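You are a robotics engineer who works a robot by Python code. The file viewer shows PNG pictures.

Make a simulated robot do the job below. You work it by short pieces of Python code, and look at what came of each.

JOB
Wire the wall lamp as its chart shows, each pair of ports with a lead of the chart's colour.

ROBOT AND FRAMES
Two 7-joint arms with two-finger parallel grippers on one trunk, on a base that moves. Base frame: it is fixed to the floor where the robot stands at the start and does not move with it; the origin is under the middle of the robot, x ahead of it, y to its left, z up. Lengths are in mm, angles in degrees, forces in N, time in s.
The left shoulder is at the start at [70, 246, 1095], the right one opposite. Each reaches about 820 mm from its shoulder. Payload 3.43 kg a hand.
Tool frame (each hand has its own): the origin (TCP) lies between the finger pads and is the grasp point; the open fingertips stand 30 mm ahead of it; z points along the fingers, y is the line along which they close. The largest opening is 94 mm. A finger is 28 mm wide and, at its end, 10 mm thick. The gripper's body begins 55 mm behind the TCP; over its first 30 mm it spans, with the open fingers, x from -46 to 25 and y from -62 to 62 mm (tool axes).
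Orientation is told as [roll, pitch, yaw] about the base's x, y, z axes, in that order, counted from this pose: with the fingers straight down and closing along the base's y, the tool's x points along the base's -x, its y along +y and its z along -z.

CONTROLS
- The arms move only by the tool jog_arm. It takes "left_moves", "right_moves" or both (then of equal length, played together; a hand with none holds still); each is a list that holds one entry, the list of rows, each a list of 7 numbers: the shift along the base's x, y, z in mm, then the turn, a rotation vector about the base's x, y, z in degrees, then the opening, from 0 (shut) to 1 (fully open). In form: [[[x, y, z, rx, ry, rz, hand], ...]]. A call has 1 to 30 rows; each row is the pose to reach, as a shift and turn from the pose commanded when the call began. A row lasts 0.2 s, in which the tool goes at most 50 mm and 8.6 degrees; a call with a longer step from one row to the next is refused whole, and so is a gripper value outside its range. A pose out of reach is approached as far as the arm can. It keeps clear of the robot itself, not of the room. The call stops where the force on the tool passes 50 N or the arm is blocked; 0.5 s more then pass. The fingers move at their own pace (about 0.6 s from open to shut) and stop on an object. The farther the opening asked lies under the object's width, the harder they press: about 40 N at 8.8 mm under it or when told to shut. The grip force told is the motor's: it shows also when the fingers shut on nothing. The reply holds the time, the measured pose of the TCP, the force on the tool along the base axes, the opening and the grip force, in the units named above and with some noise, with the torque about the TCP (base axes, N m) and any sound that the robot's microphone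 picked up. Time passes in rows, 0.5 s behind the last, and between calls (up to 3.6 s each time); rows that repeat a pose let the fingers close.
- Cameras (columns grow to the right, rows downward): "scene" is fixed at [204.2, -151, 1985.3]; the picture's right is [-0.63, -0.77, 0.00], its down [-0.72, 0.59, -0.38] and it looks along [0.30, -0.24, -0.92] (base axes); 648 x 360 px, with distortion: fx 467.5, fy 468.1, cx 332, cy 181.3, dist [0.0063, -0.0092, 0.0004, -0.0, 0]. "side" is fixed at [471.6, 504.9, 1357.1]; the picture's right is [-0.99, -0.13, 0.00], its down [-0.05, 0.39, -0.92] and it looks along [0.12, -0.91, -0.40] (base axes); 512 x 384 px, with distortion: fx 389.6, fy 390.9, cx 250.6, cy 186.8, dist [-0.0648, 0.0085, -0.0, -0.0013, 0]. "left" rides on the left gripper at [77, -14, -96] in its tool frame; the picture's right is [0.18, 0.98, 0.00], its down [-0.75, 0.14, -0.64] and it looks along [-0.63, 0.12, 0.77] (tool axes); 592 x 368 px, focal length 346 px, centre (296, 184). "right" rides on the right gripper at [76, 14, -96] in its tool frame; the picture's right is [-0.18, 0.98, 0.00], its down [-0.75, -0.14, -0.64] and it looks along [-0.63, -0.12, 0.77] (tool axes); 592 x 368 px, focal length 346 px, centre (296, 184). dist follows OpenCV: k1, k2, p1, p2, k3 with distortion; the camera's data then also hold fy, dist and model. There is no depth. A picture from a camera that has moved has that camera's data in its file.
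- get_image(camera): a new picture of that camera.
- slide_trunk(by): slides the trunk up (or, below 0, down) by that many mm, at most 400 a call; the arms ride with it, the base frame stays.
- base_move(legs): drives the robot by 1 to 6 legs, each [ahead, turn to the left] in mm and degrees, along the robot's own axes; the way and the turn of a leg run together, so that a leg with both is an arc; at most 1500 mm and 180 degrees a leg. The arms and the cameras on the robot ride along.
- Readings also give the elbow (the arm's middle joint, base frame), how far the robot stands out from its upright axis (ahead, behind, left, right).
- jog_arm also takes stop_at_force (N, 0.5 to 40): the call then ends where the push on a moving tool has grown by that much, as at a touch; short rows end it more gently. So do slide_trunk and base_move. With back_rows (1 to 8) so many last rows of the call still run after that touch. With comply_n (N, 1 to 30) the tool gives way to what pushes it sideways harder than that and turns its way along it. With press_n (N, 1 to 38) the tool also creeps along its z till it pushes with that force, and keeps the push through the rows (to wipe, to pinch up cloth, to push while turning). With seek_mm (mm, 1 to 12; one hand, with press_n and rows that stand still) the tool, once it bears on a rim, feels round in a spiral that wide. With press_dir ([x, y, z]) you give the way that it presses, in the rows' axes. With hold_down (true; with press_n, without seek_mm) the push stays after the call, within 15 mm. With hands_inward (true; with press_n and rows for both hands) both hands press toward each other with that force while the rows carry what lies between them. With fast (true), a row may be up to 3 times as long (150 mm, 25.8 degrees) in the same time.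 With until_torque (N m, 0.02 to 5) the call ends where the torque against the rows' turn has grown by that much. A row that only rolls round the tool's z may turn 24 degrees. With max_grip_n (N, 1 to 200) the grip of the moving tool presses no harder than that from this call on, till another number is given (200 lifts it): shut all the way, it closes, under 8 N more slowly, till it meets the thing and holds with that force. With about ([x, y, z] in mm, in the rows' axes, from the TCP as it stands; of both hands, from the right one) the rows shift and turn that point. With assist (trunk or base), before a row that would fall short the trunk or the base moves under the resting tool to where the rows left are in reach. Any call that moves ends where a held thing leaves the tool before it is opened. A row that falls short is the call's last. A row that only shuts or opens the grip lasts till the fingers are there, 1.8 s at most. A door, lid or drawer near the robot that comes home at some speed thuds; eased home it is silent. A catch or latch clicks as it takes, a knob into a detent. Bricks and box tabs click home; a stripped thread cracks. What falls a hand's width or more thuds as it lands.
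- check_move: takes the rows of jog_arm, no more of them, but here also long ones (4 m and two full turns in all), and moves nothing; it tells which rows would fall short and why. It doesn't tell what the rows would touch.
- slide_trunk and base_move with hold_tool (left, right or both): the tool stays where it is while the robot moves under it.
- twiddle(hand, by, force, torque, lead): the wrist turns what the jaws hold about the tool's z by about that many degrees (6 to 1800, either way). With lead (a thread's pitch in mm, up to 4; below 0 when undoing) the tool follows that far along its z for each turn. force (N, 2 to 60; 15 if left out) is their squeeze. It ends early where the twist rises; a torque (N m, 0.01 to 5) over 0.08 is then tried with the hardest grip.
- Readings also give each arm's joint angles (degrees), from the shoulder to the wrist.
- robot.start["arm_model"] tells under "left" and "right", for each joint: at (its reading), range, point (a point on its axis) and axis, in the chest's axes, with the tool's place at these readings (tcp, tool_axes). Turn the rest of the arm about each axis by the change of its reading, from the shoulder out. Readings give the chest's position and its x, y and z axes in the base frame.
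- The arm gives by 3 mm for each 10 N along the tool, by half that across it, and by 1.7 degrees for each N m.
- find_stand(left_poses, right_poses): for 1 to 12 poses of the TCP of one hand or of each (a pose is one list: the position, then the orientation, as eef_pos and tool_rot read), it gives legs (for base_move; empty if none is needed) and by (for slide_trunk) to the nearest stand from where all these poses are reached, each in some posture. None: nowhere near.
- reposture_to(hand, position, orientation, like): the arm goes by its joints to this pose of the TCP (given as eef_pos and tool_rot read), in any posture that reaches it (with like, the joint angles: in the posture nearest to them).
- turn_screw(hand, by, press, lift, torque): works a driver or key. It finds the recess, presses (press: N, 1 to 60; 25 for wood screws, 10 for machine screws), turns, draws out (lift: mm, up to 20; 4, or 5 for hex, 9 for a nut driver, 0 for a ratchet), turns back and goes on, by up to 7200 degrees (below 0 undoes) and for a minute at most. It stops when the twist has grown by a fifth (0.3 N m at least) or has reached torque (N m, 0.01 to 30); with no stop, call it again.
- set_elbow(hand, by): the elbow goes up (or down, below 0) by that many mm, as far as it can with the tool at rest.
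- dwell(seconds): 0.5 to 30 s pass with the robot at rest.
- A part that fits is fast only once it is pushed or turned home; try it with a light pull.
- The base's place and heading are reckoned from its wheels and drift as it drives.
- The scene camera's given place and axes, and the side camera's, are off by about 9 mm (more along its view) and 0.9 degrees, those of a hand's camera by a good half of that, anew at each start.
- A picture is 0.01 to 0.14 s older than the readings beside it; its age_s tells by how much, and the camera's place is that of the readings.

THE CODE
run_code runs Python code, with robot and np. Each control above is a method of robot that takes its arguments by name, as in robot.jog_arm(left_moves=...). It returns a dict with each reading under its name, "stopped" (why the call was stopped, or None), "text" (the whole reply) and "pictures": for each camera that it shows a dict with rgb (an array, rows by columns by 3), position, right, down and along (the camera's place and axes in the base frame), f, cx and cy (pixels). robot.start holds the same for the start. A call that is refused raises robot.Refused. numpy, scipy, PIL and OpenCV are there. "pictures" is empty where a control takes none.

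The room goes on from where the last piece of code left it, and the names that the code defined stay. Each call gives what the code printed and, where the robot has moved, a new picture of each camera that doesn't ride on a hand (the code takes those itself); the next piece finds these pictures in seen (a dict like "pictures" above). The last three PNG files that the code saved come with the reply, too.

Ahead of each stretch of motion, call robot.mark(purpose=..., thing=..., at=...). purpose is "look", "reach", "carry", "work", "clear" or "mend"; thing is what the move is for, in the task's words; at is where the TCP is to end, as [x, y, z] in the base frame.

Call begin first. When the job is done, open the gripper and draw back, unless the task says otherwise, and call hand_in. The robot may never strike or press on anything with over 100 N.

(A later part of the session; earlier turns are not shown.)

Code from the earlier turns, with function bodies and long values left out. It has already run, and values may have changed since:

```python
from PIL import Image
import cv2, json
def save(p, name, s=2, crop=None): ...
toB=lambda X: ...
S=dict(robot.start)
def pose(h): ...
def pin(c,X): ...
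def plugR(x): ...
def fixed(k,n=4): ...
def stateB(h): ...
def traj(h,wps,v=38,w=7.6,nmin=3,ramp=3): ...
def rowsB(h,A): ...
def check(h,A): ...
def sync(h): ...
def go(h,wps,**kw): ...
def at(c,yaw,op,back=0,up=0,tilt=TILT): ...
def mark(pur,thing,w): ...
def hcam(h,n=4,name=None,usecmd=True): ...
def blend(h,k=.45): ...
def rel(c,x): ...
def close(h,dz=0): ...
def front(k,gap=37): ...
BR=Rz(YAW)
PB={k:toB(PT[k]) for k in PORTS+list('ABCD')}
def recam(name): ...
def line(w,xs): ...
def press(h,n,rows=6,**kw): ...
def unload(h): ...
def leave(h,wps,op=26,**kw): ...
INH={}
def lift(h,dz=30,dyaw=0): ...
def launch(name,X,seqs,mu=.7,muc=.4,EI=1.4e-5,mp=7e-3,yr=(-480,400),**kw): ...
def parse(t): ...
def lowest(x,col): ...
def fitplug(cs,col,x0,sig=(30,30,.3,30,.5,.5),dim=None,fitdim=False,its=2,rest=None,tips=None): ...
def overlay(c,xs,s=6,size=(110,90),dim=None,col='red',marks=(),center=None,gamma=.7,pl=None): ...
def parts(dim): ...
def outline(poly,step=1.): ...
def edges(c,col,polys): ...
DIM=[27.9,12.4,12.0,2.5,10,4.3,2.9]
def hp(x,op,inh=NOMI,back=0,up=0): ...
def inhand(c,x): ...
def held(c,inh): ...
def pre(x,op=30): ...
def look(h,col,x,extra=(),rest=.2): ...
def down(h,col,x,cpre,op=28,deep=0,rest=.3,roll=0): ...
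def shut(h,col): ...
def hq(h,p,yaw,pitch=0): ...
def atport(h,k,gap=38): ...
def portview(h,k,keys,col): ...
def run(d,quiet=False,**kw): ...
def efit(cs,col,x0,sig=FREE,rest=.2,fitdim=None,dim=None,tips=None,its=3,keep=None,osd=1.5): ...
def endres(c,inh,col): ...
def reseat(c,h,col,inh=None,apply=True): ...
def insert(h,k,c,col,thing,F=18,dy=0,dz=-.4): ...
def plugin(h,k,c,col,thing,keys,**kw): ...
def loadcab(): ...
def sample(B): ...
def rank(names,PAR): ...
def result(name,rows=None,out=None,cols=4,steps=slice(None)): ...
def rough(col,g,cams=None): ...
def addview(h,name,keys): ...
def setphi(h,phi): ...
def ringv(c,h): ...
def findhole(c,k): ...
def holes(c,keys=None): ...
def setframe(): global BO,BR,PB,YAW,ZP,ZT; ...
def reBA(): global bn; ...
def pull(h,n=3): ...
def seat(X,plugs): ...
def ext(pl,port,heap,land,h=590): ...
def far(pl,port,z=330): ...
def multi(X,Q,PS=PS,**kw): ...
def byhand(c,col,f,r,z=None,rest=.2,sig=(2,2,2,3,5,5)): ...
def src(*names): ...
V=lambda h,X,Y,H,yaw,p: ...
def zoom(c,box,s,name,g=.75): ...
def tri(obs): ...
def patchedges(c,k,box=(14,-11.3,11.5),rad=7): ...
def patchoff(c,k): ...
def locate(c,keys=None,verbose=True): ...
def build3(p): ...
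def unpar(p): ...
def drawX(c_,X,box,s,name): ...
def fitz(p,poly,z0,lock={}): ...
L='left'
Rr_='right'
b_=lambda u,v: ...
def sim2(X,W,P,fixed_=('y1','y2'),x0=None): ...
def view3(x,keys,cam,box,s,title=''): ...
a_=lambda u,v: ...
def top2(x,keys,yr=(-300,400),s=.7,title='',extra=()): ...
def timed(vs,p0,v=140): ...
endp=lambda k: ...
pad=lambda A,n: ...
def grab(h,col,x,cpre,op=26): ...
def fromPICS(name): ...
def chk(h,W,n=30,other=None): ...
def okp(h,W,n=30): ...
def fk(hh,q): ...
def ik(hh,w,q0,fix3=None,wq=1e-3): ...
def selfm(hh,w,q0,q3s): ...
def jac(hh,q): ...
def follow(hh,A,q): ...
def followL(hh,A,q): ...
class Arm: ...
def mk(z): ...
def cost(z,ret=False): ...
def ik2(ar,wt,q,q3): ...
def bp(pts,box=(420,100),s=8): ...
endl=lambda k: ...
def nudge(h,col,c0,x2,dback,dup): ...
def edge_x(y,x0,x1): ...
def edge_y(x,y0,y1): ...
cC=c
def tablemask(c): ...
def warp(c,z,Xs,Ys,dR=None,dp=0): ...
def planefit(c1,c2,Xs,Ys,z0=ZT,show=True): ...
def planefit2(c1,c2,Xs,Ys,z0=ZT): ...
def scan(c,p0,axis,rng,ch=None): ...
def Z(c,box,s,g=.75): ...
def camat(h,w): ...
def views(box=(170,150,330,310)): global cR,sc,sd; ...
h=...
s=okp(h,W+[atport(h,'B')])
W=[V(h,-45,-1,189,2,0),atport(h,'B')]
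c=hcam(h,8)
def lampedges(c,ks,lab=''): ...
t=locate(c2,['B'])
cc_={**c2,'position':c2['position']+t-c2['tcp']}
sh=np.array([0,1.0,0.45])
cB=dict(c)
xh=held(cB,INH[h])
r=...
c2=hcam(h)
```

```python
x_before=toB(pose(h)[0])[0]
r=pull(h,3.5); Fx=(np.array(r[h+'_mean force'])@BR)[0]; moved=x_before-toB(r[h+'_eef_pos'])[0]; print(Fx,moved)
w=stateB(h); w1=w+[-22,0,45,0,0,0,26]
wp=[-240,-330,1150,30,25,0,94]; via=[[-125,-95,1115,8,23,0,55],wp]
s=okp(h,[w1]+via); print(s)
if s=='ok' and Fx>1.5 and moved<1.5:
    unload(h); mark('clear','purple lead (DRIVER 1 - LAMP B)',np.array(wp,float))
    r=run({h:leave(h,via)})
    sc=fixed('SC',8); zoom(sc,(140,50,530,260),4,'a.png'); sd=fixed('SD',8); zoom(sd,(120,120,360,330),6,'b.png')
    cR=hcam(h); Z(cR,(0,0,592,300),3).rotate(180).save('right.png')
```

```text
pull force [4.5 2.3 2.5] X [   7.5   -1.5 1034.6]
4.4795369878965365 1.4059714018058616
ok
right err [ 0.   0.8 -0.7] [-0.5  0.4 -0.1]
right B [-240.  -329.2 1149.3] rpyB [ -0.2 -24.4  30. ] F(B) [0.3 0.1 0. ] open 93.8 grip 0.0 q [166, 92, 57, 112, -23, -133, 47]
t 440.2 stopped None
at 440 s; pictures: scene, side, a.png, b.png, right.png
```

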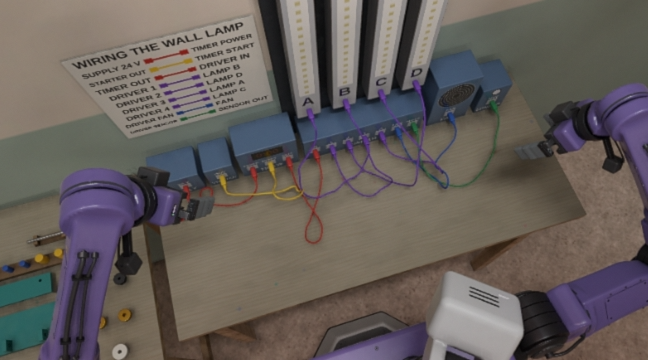

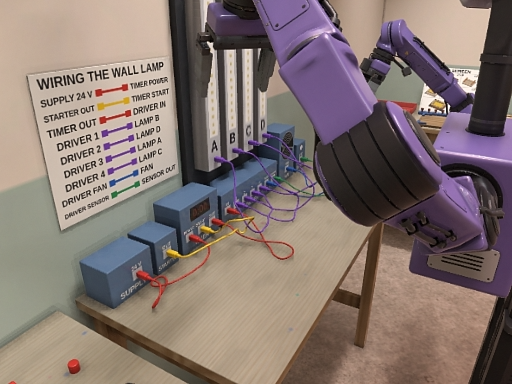

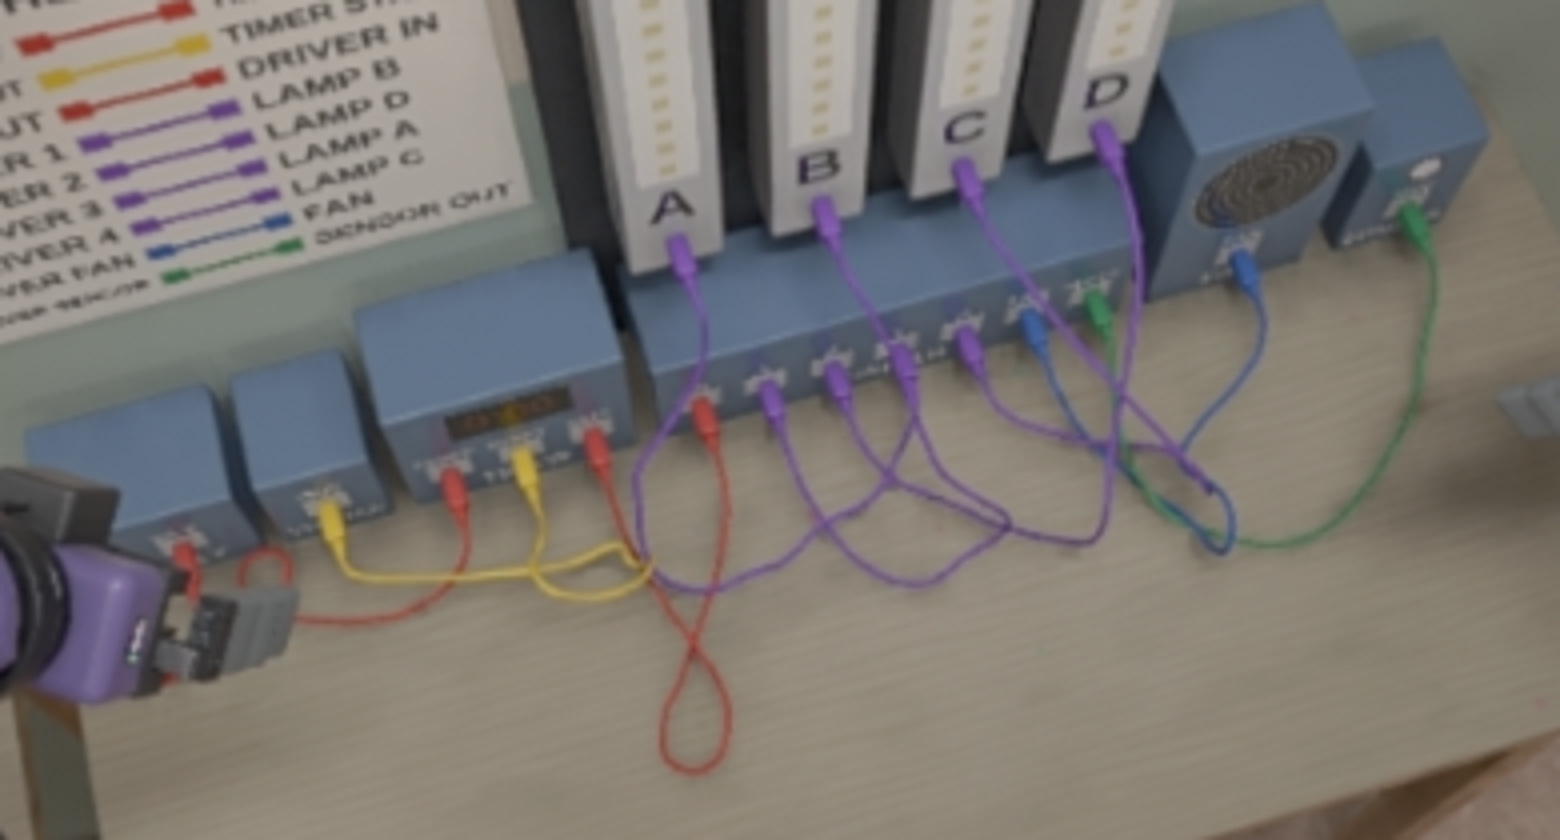

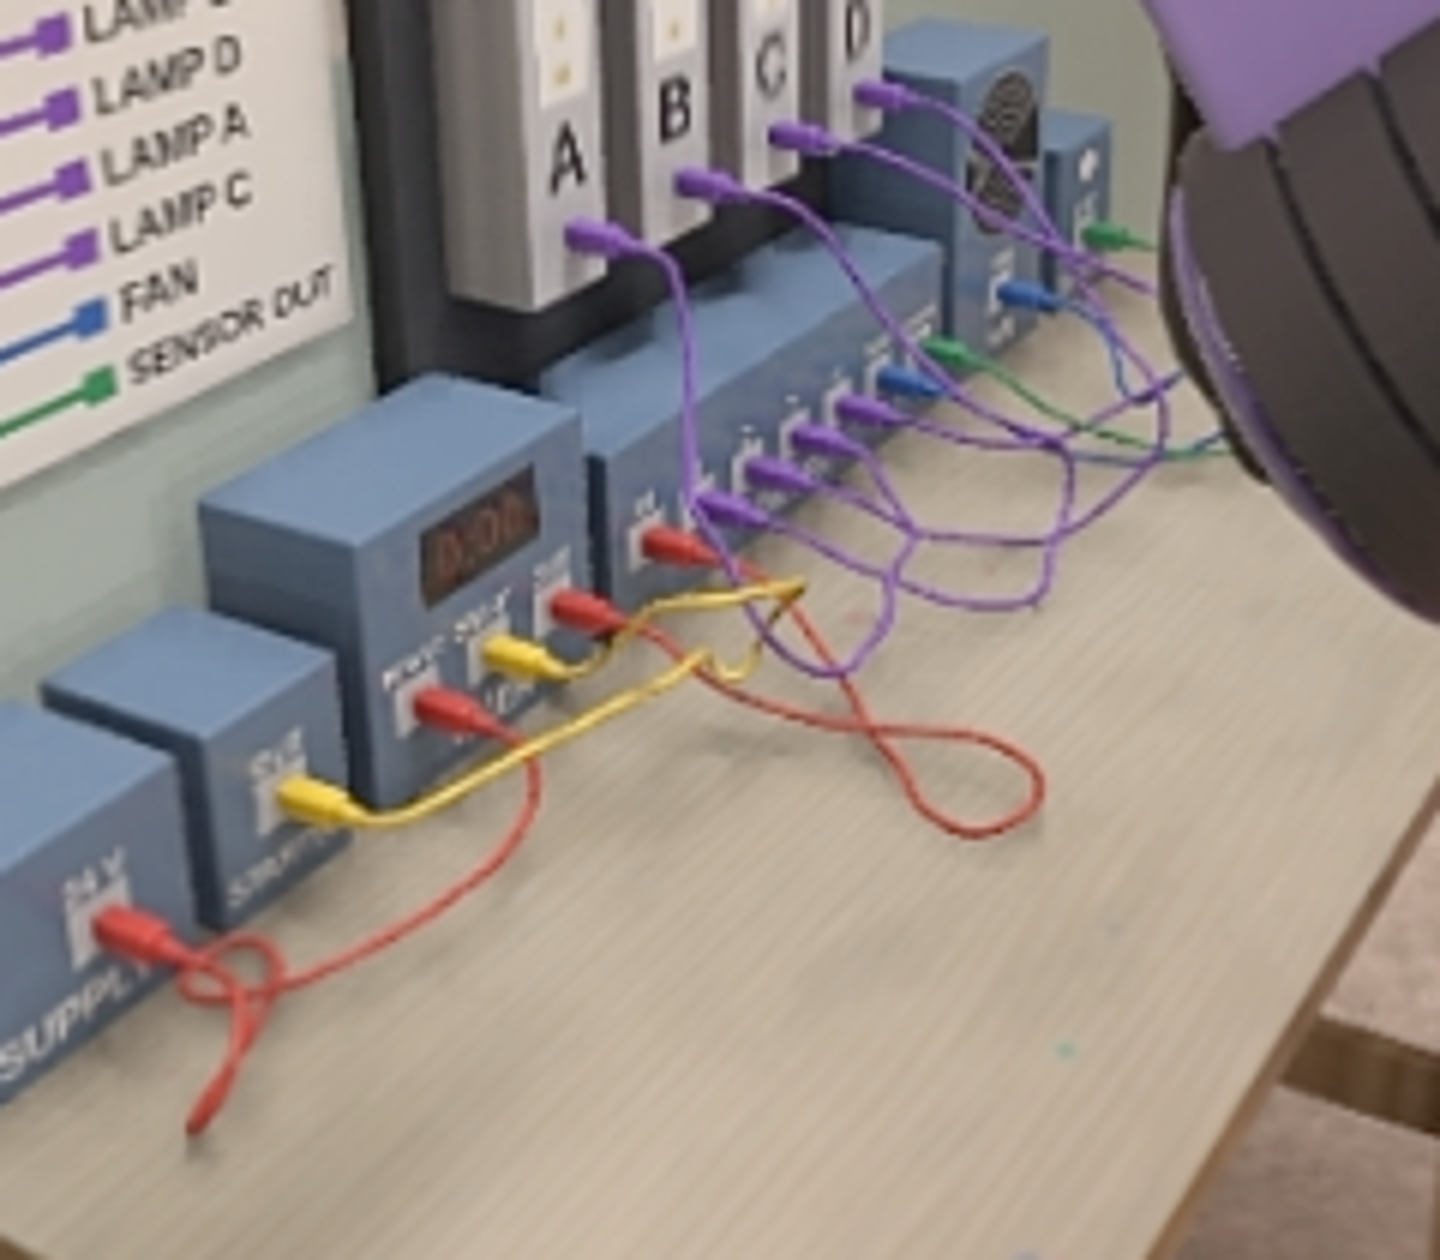

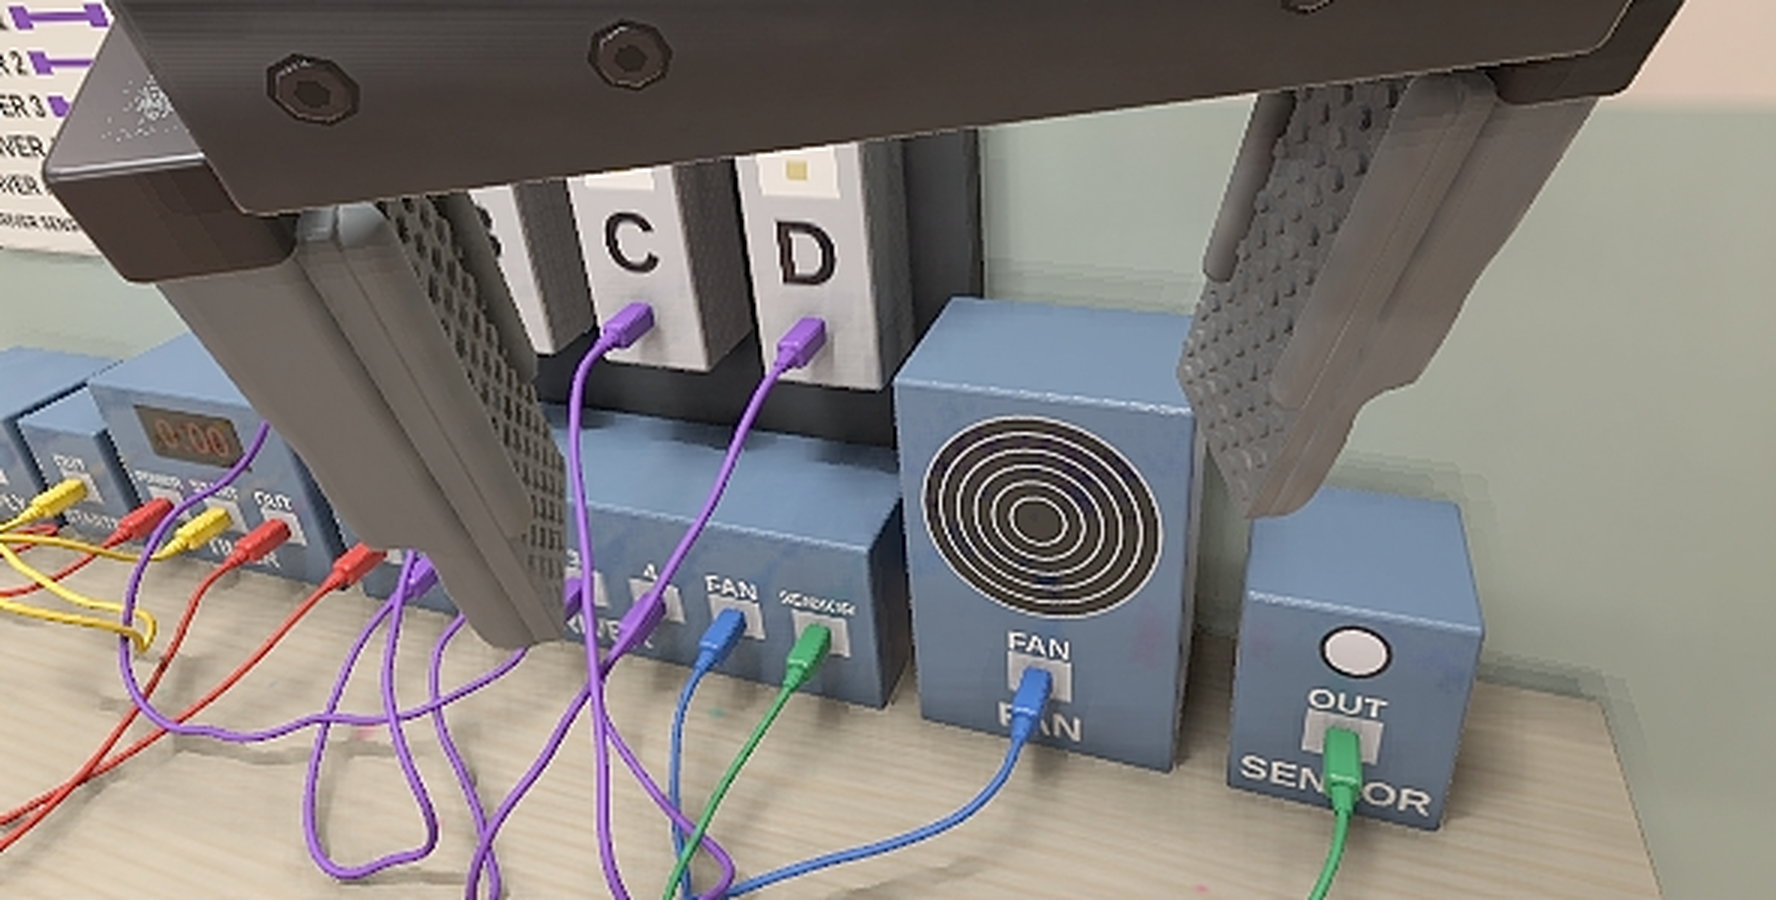

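```python
COL=dict(supply='red',starter='yellow',tpower='red',tstart='yellow',tout='red',din='red',d1='purple',d2='purple',d3='purple',d4='purple',dfan='blue',dsens='green',fan='blue',sensor='green',A='purple',B='purple',C='purple',D='purple')
sd=fixed('SD',16); cl=hcam(L,8); cR=hcam(Rr_,8)
def tile(c,k,r=22,s=7):
    x_=np.r_[PB[k]+[-14.3,0,0],0,0,0]; u=pin(c,x_[:3]); u0=(u-r).round().astype(int)
    im=np.array(Z(c,(u0[0],u0[1],u0[0]+2*r,u0[1]+2*r),s)).copy()
    for q in parts(DIM)[:2]:
        P_=(pin(c,q@plugR(x_).T+x_[:3])-u0)*s; cv2.polylines(im,[cv2.convexHull(P_.astype(np.float32)).round().astype(np.int32)],True,(0,255,255),1,cv2.LINE_AA)
    cv2.putText(im,k,(4,16),0,.6,(255,255,255),2); return im
T=[tile(sd,k,18,8) for k in COL]; Image.fromarray(np.concatenate([np.concatenate(T[i:i+6],1) for i in(0,6,12)],0)).save('a.png')
Image.fromarray(cl['rgb'].astype(np.uint8)).rotate(180).resize((1776,1104),Image.LANCZOS).save('left.png')
zoom(sd,(20,45,180,235),6,'b.png')
print(S['left_opening'],S['right_opening'])
```

```text
93.9 93.8
at 440 s; pictures: a.png, left.png, b.png
```

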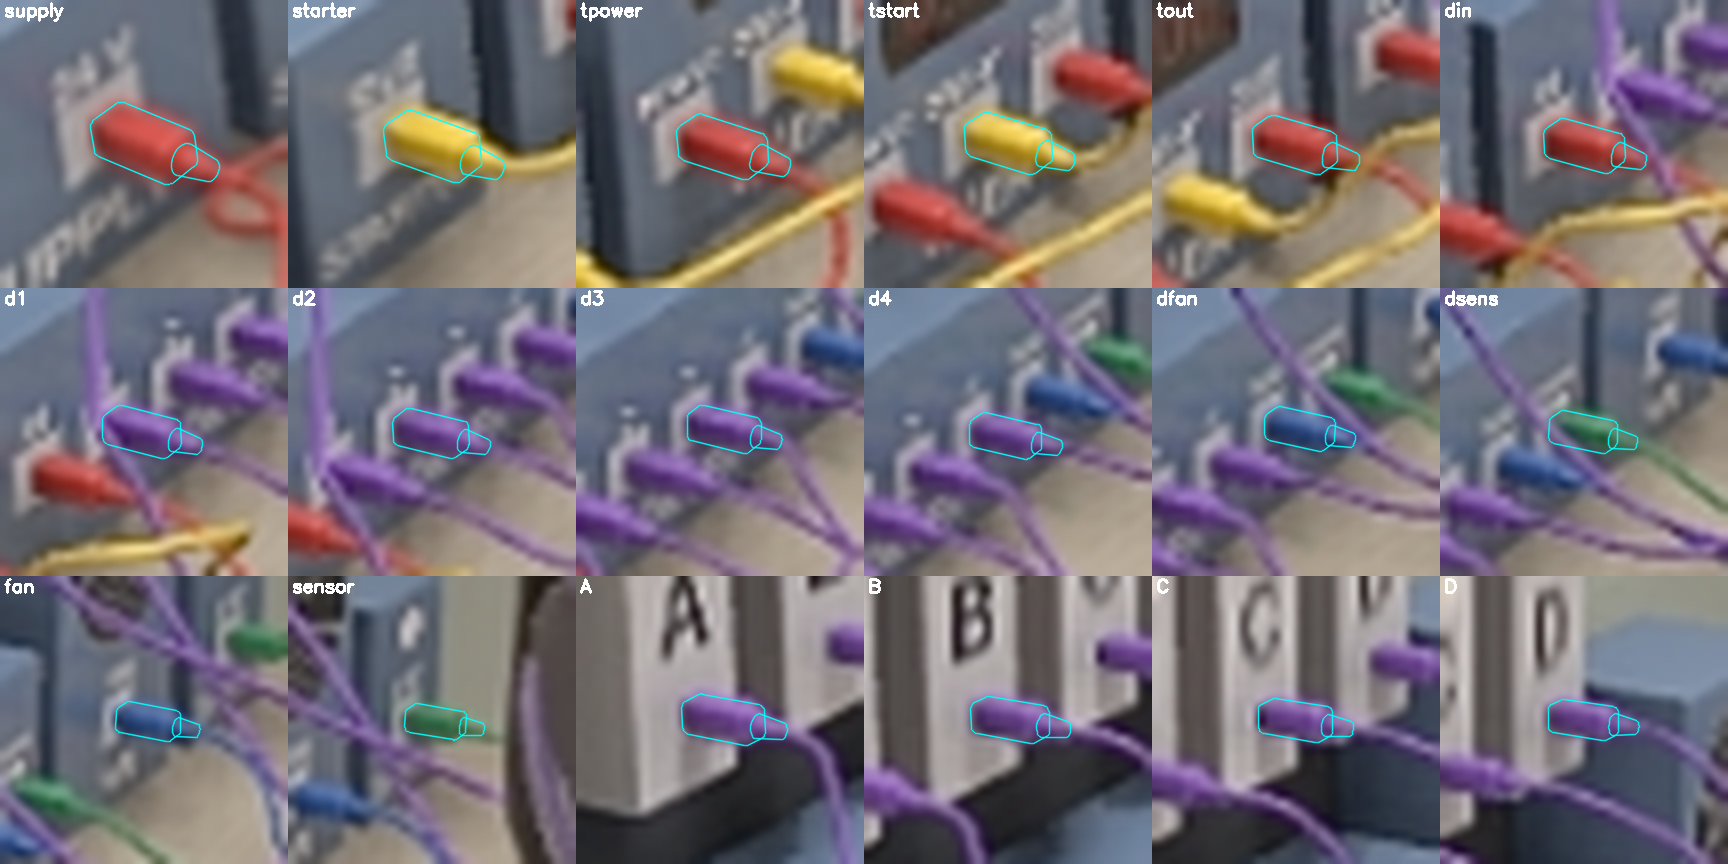

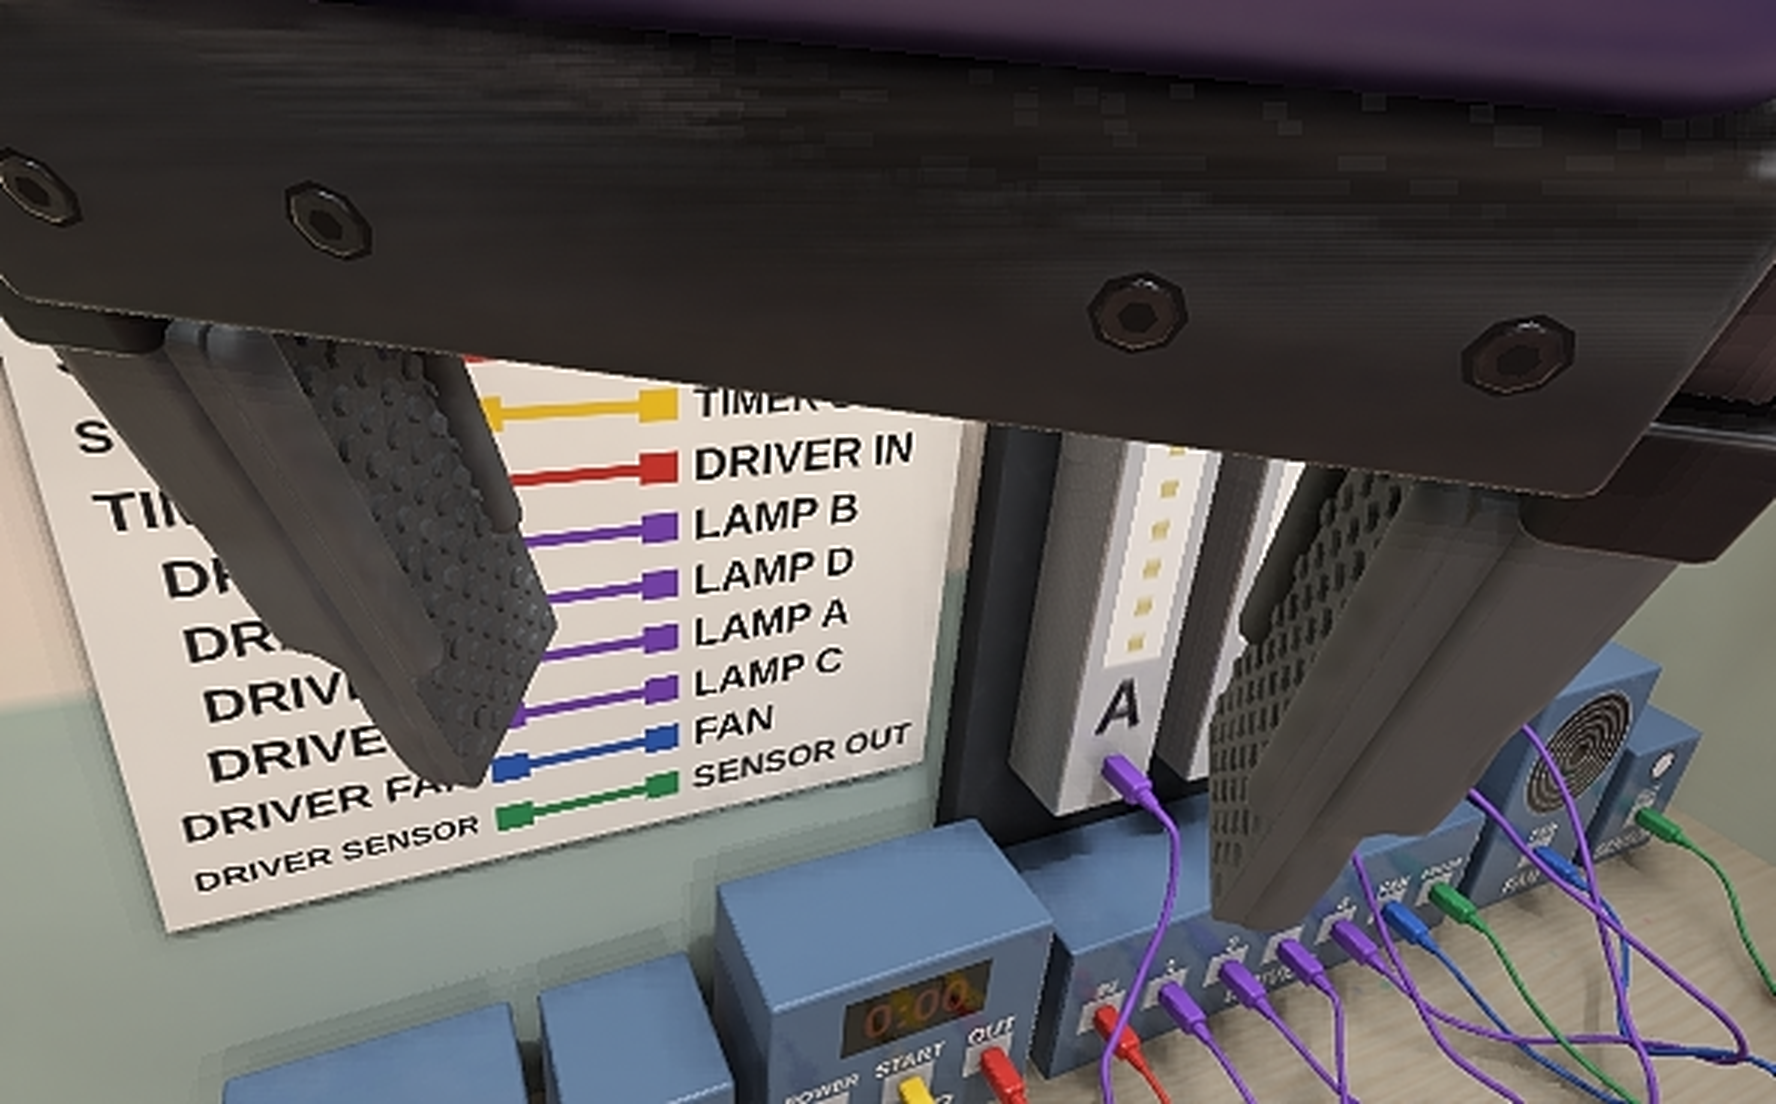

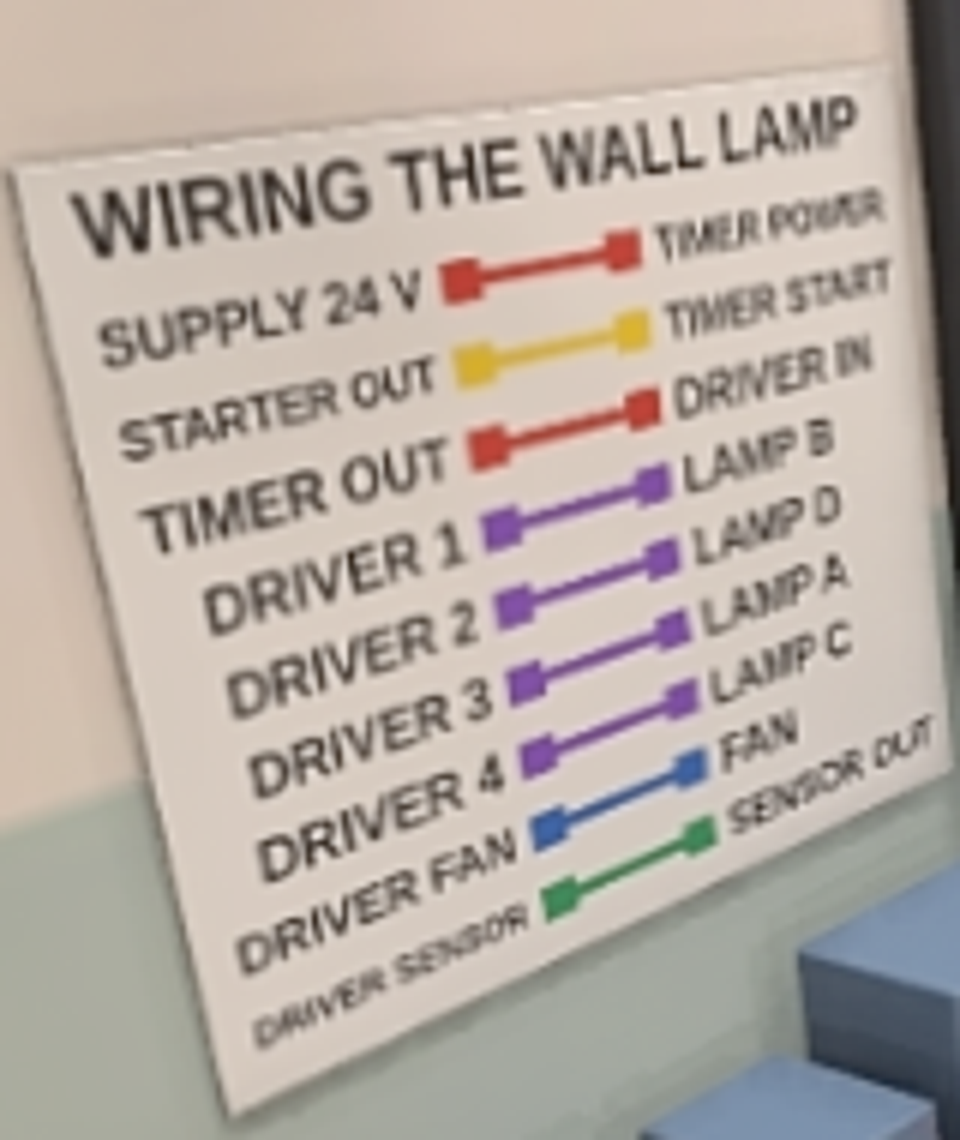

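Request:
hand_in()

```text
Handed in.
```

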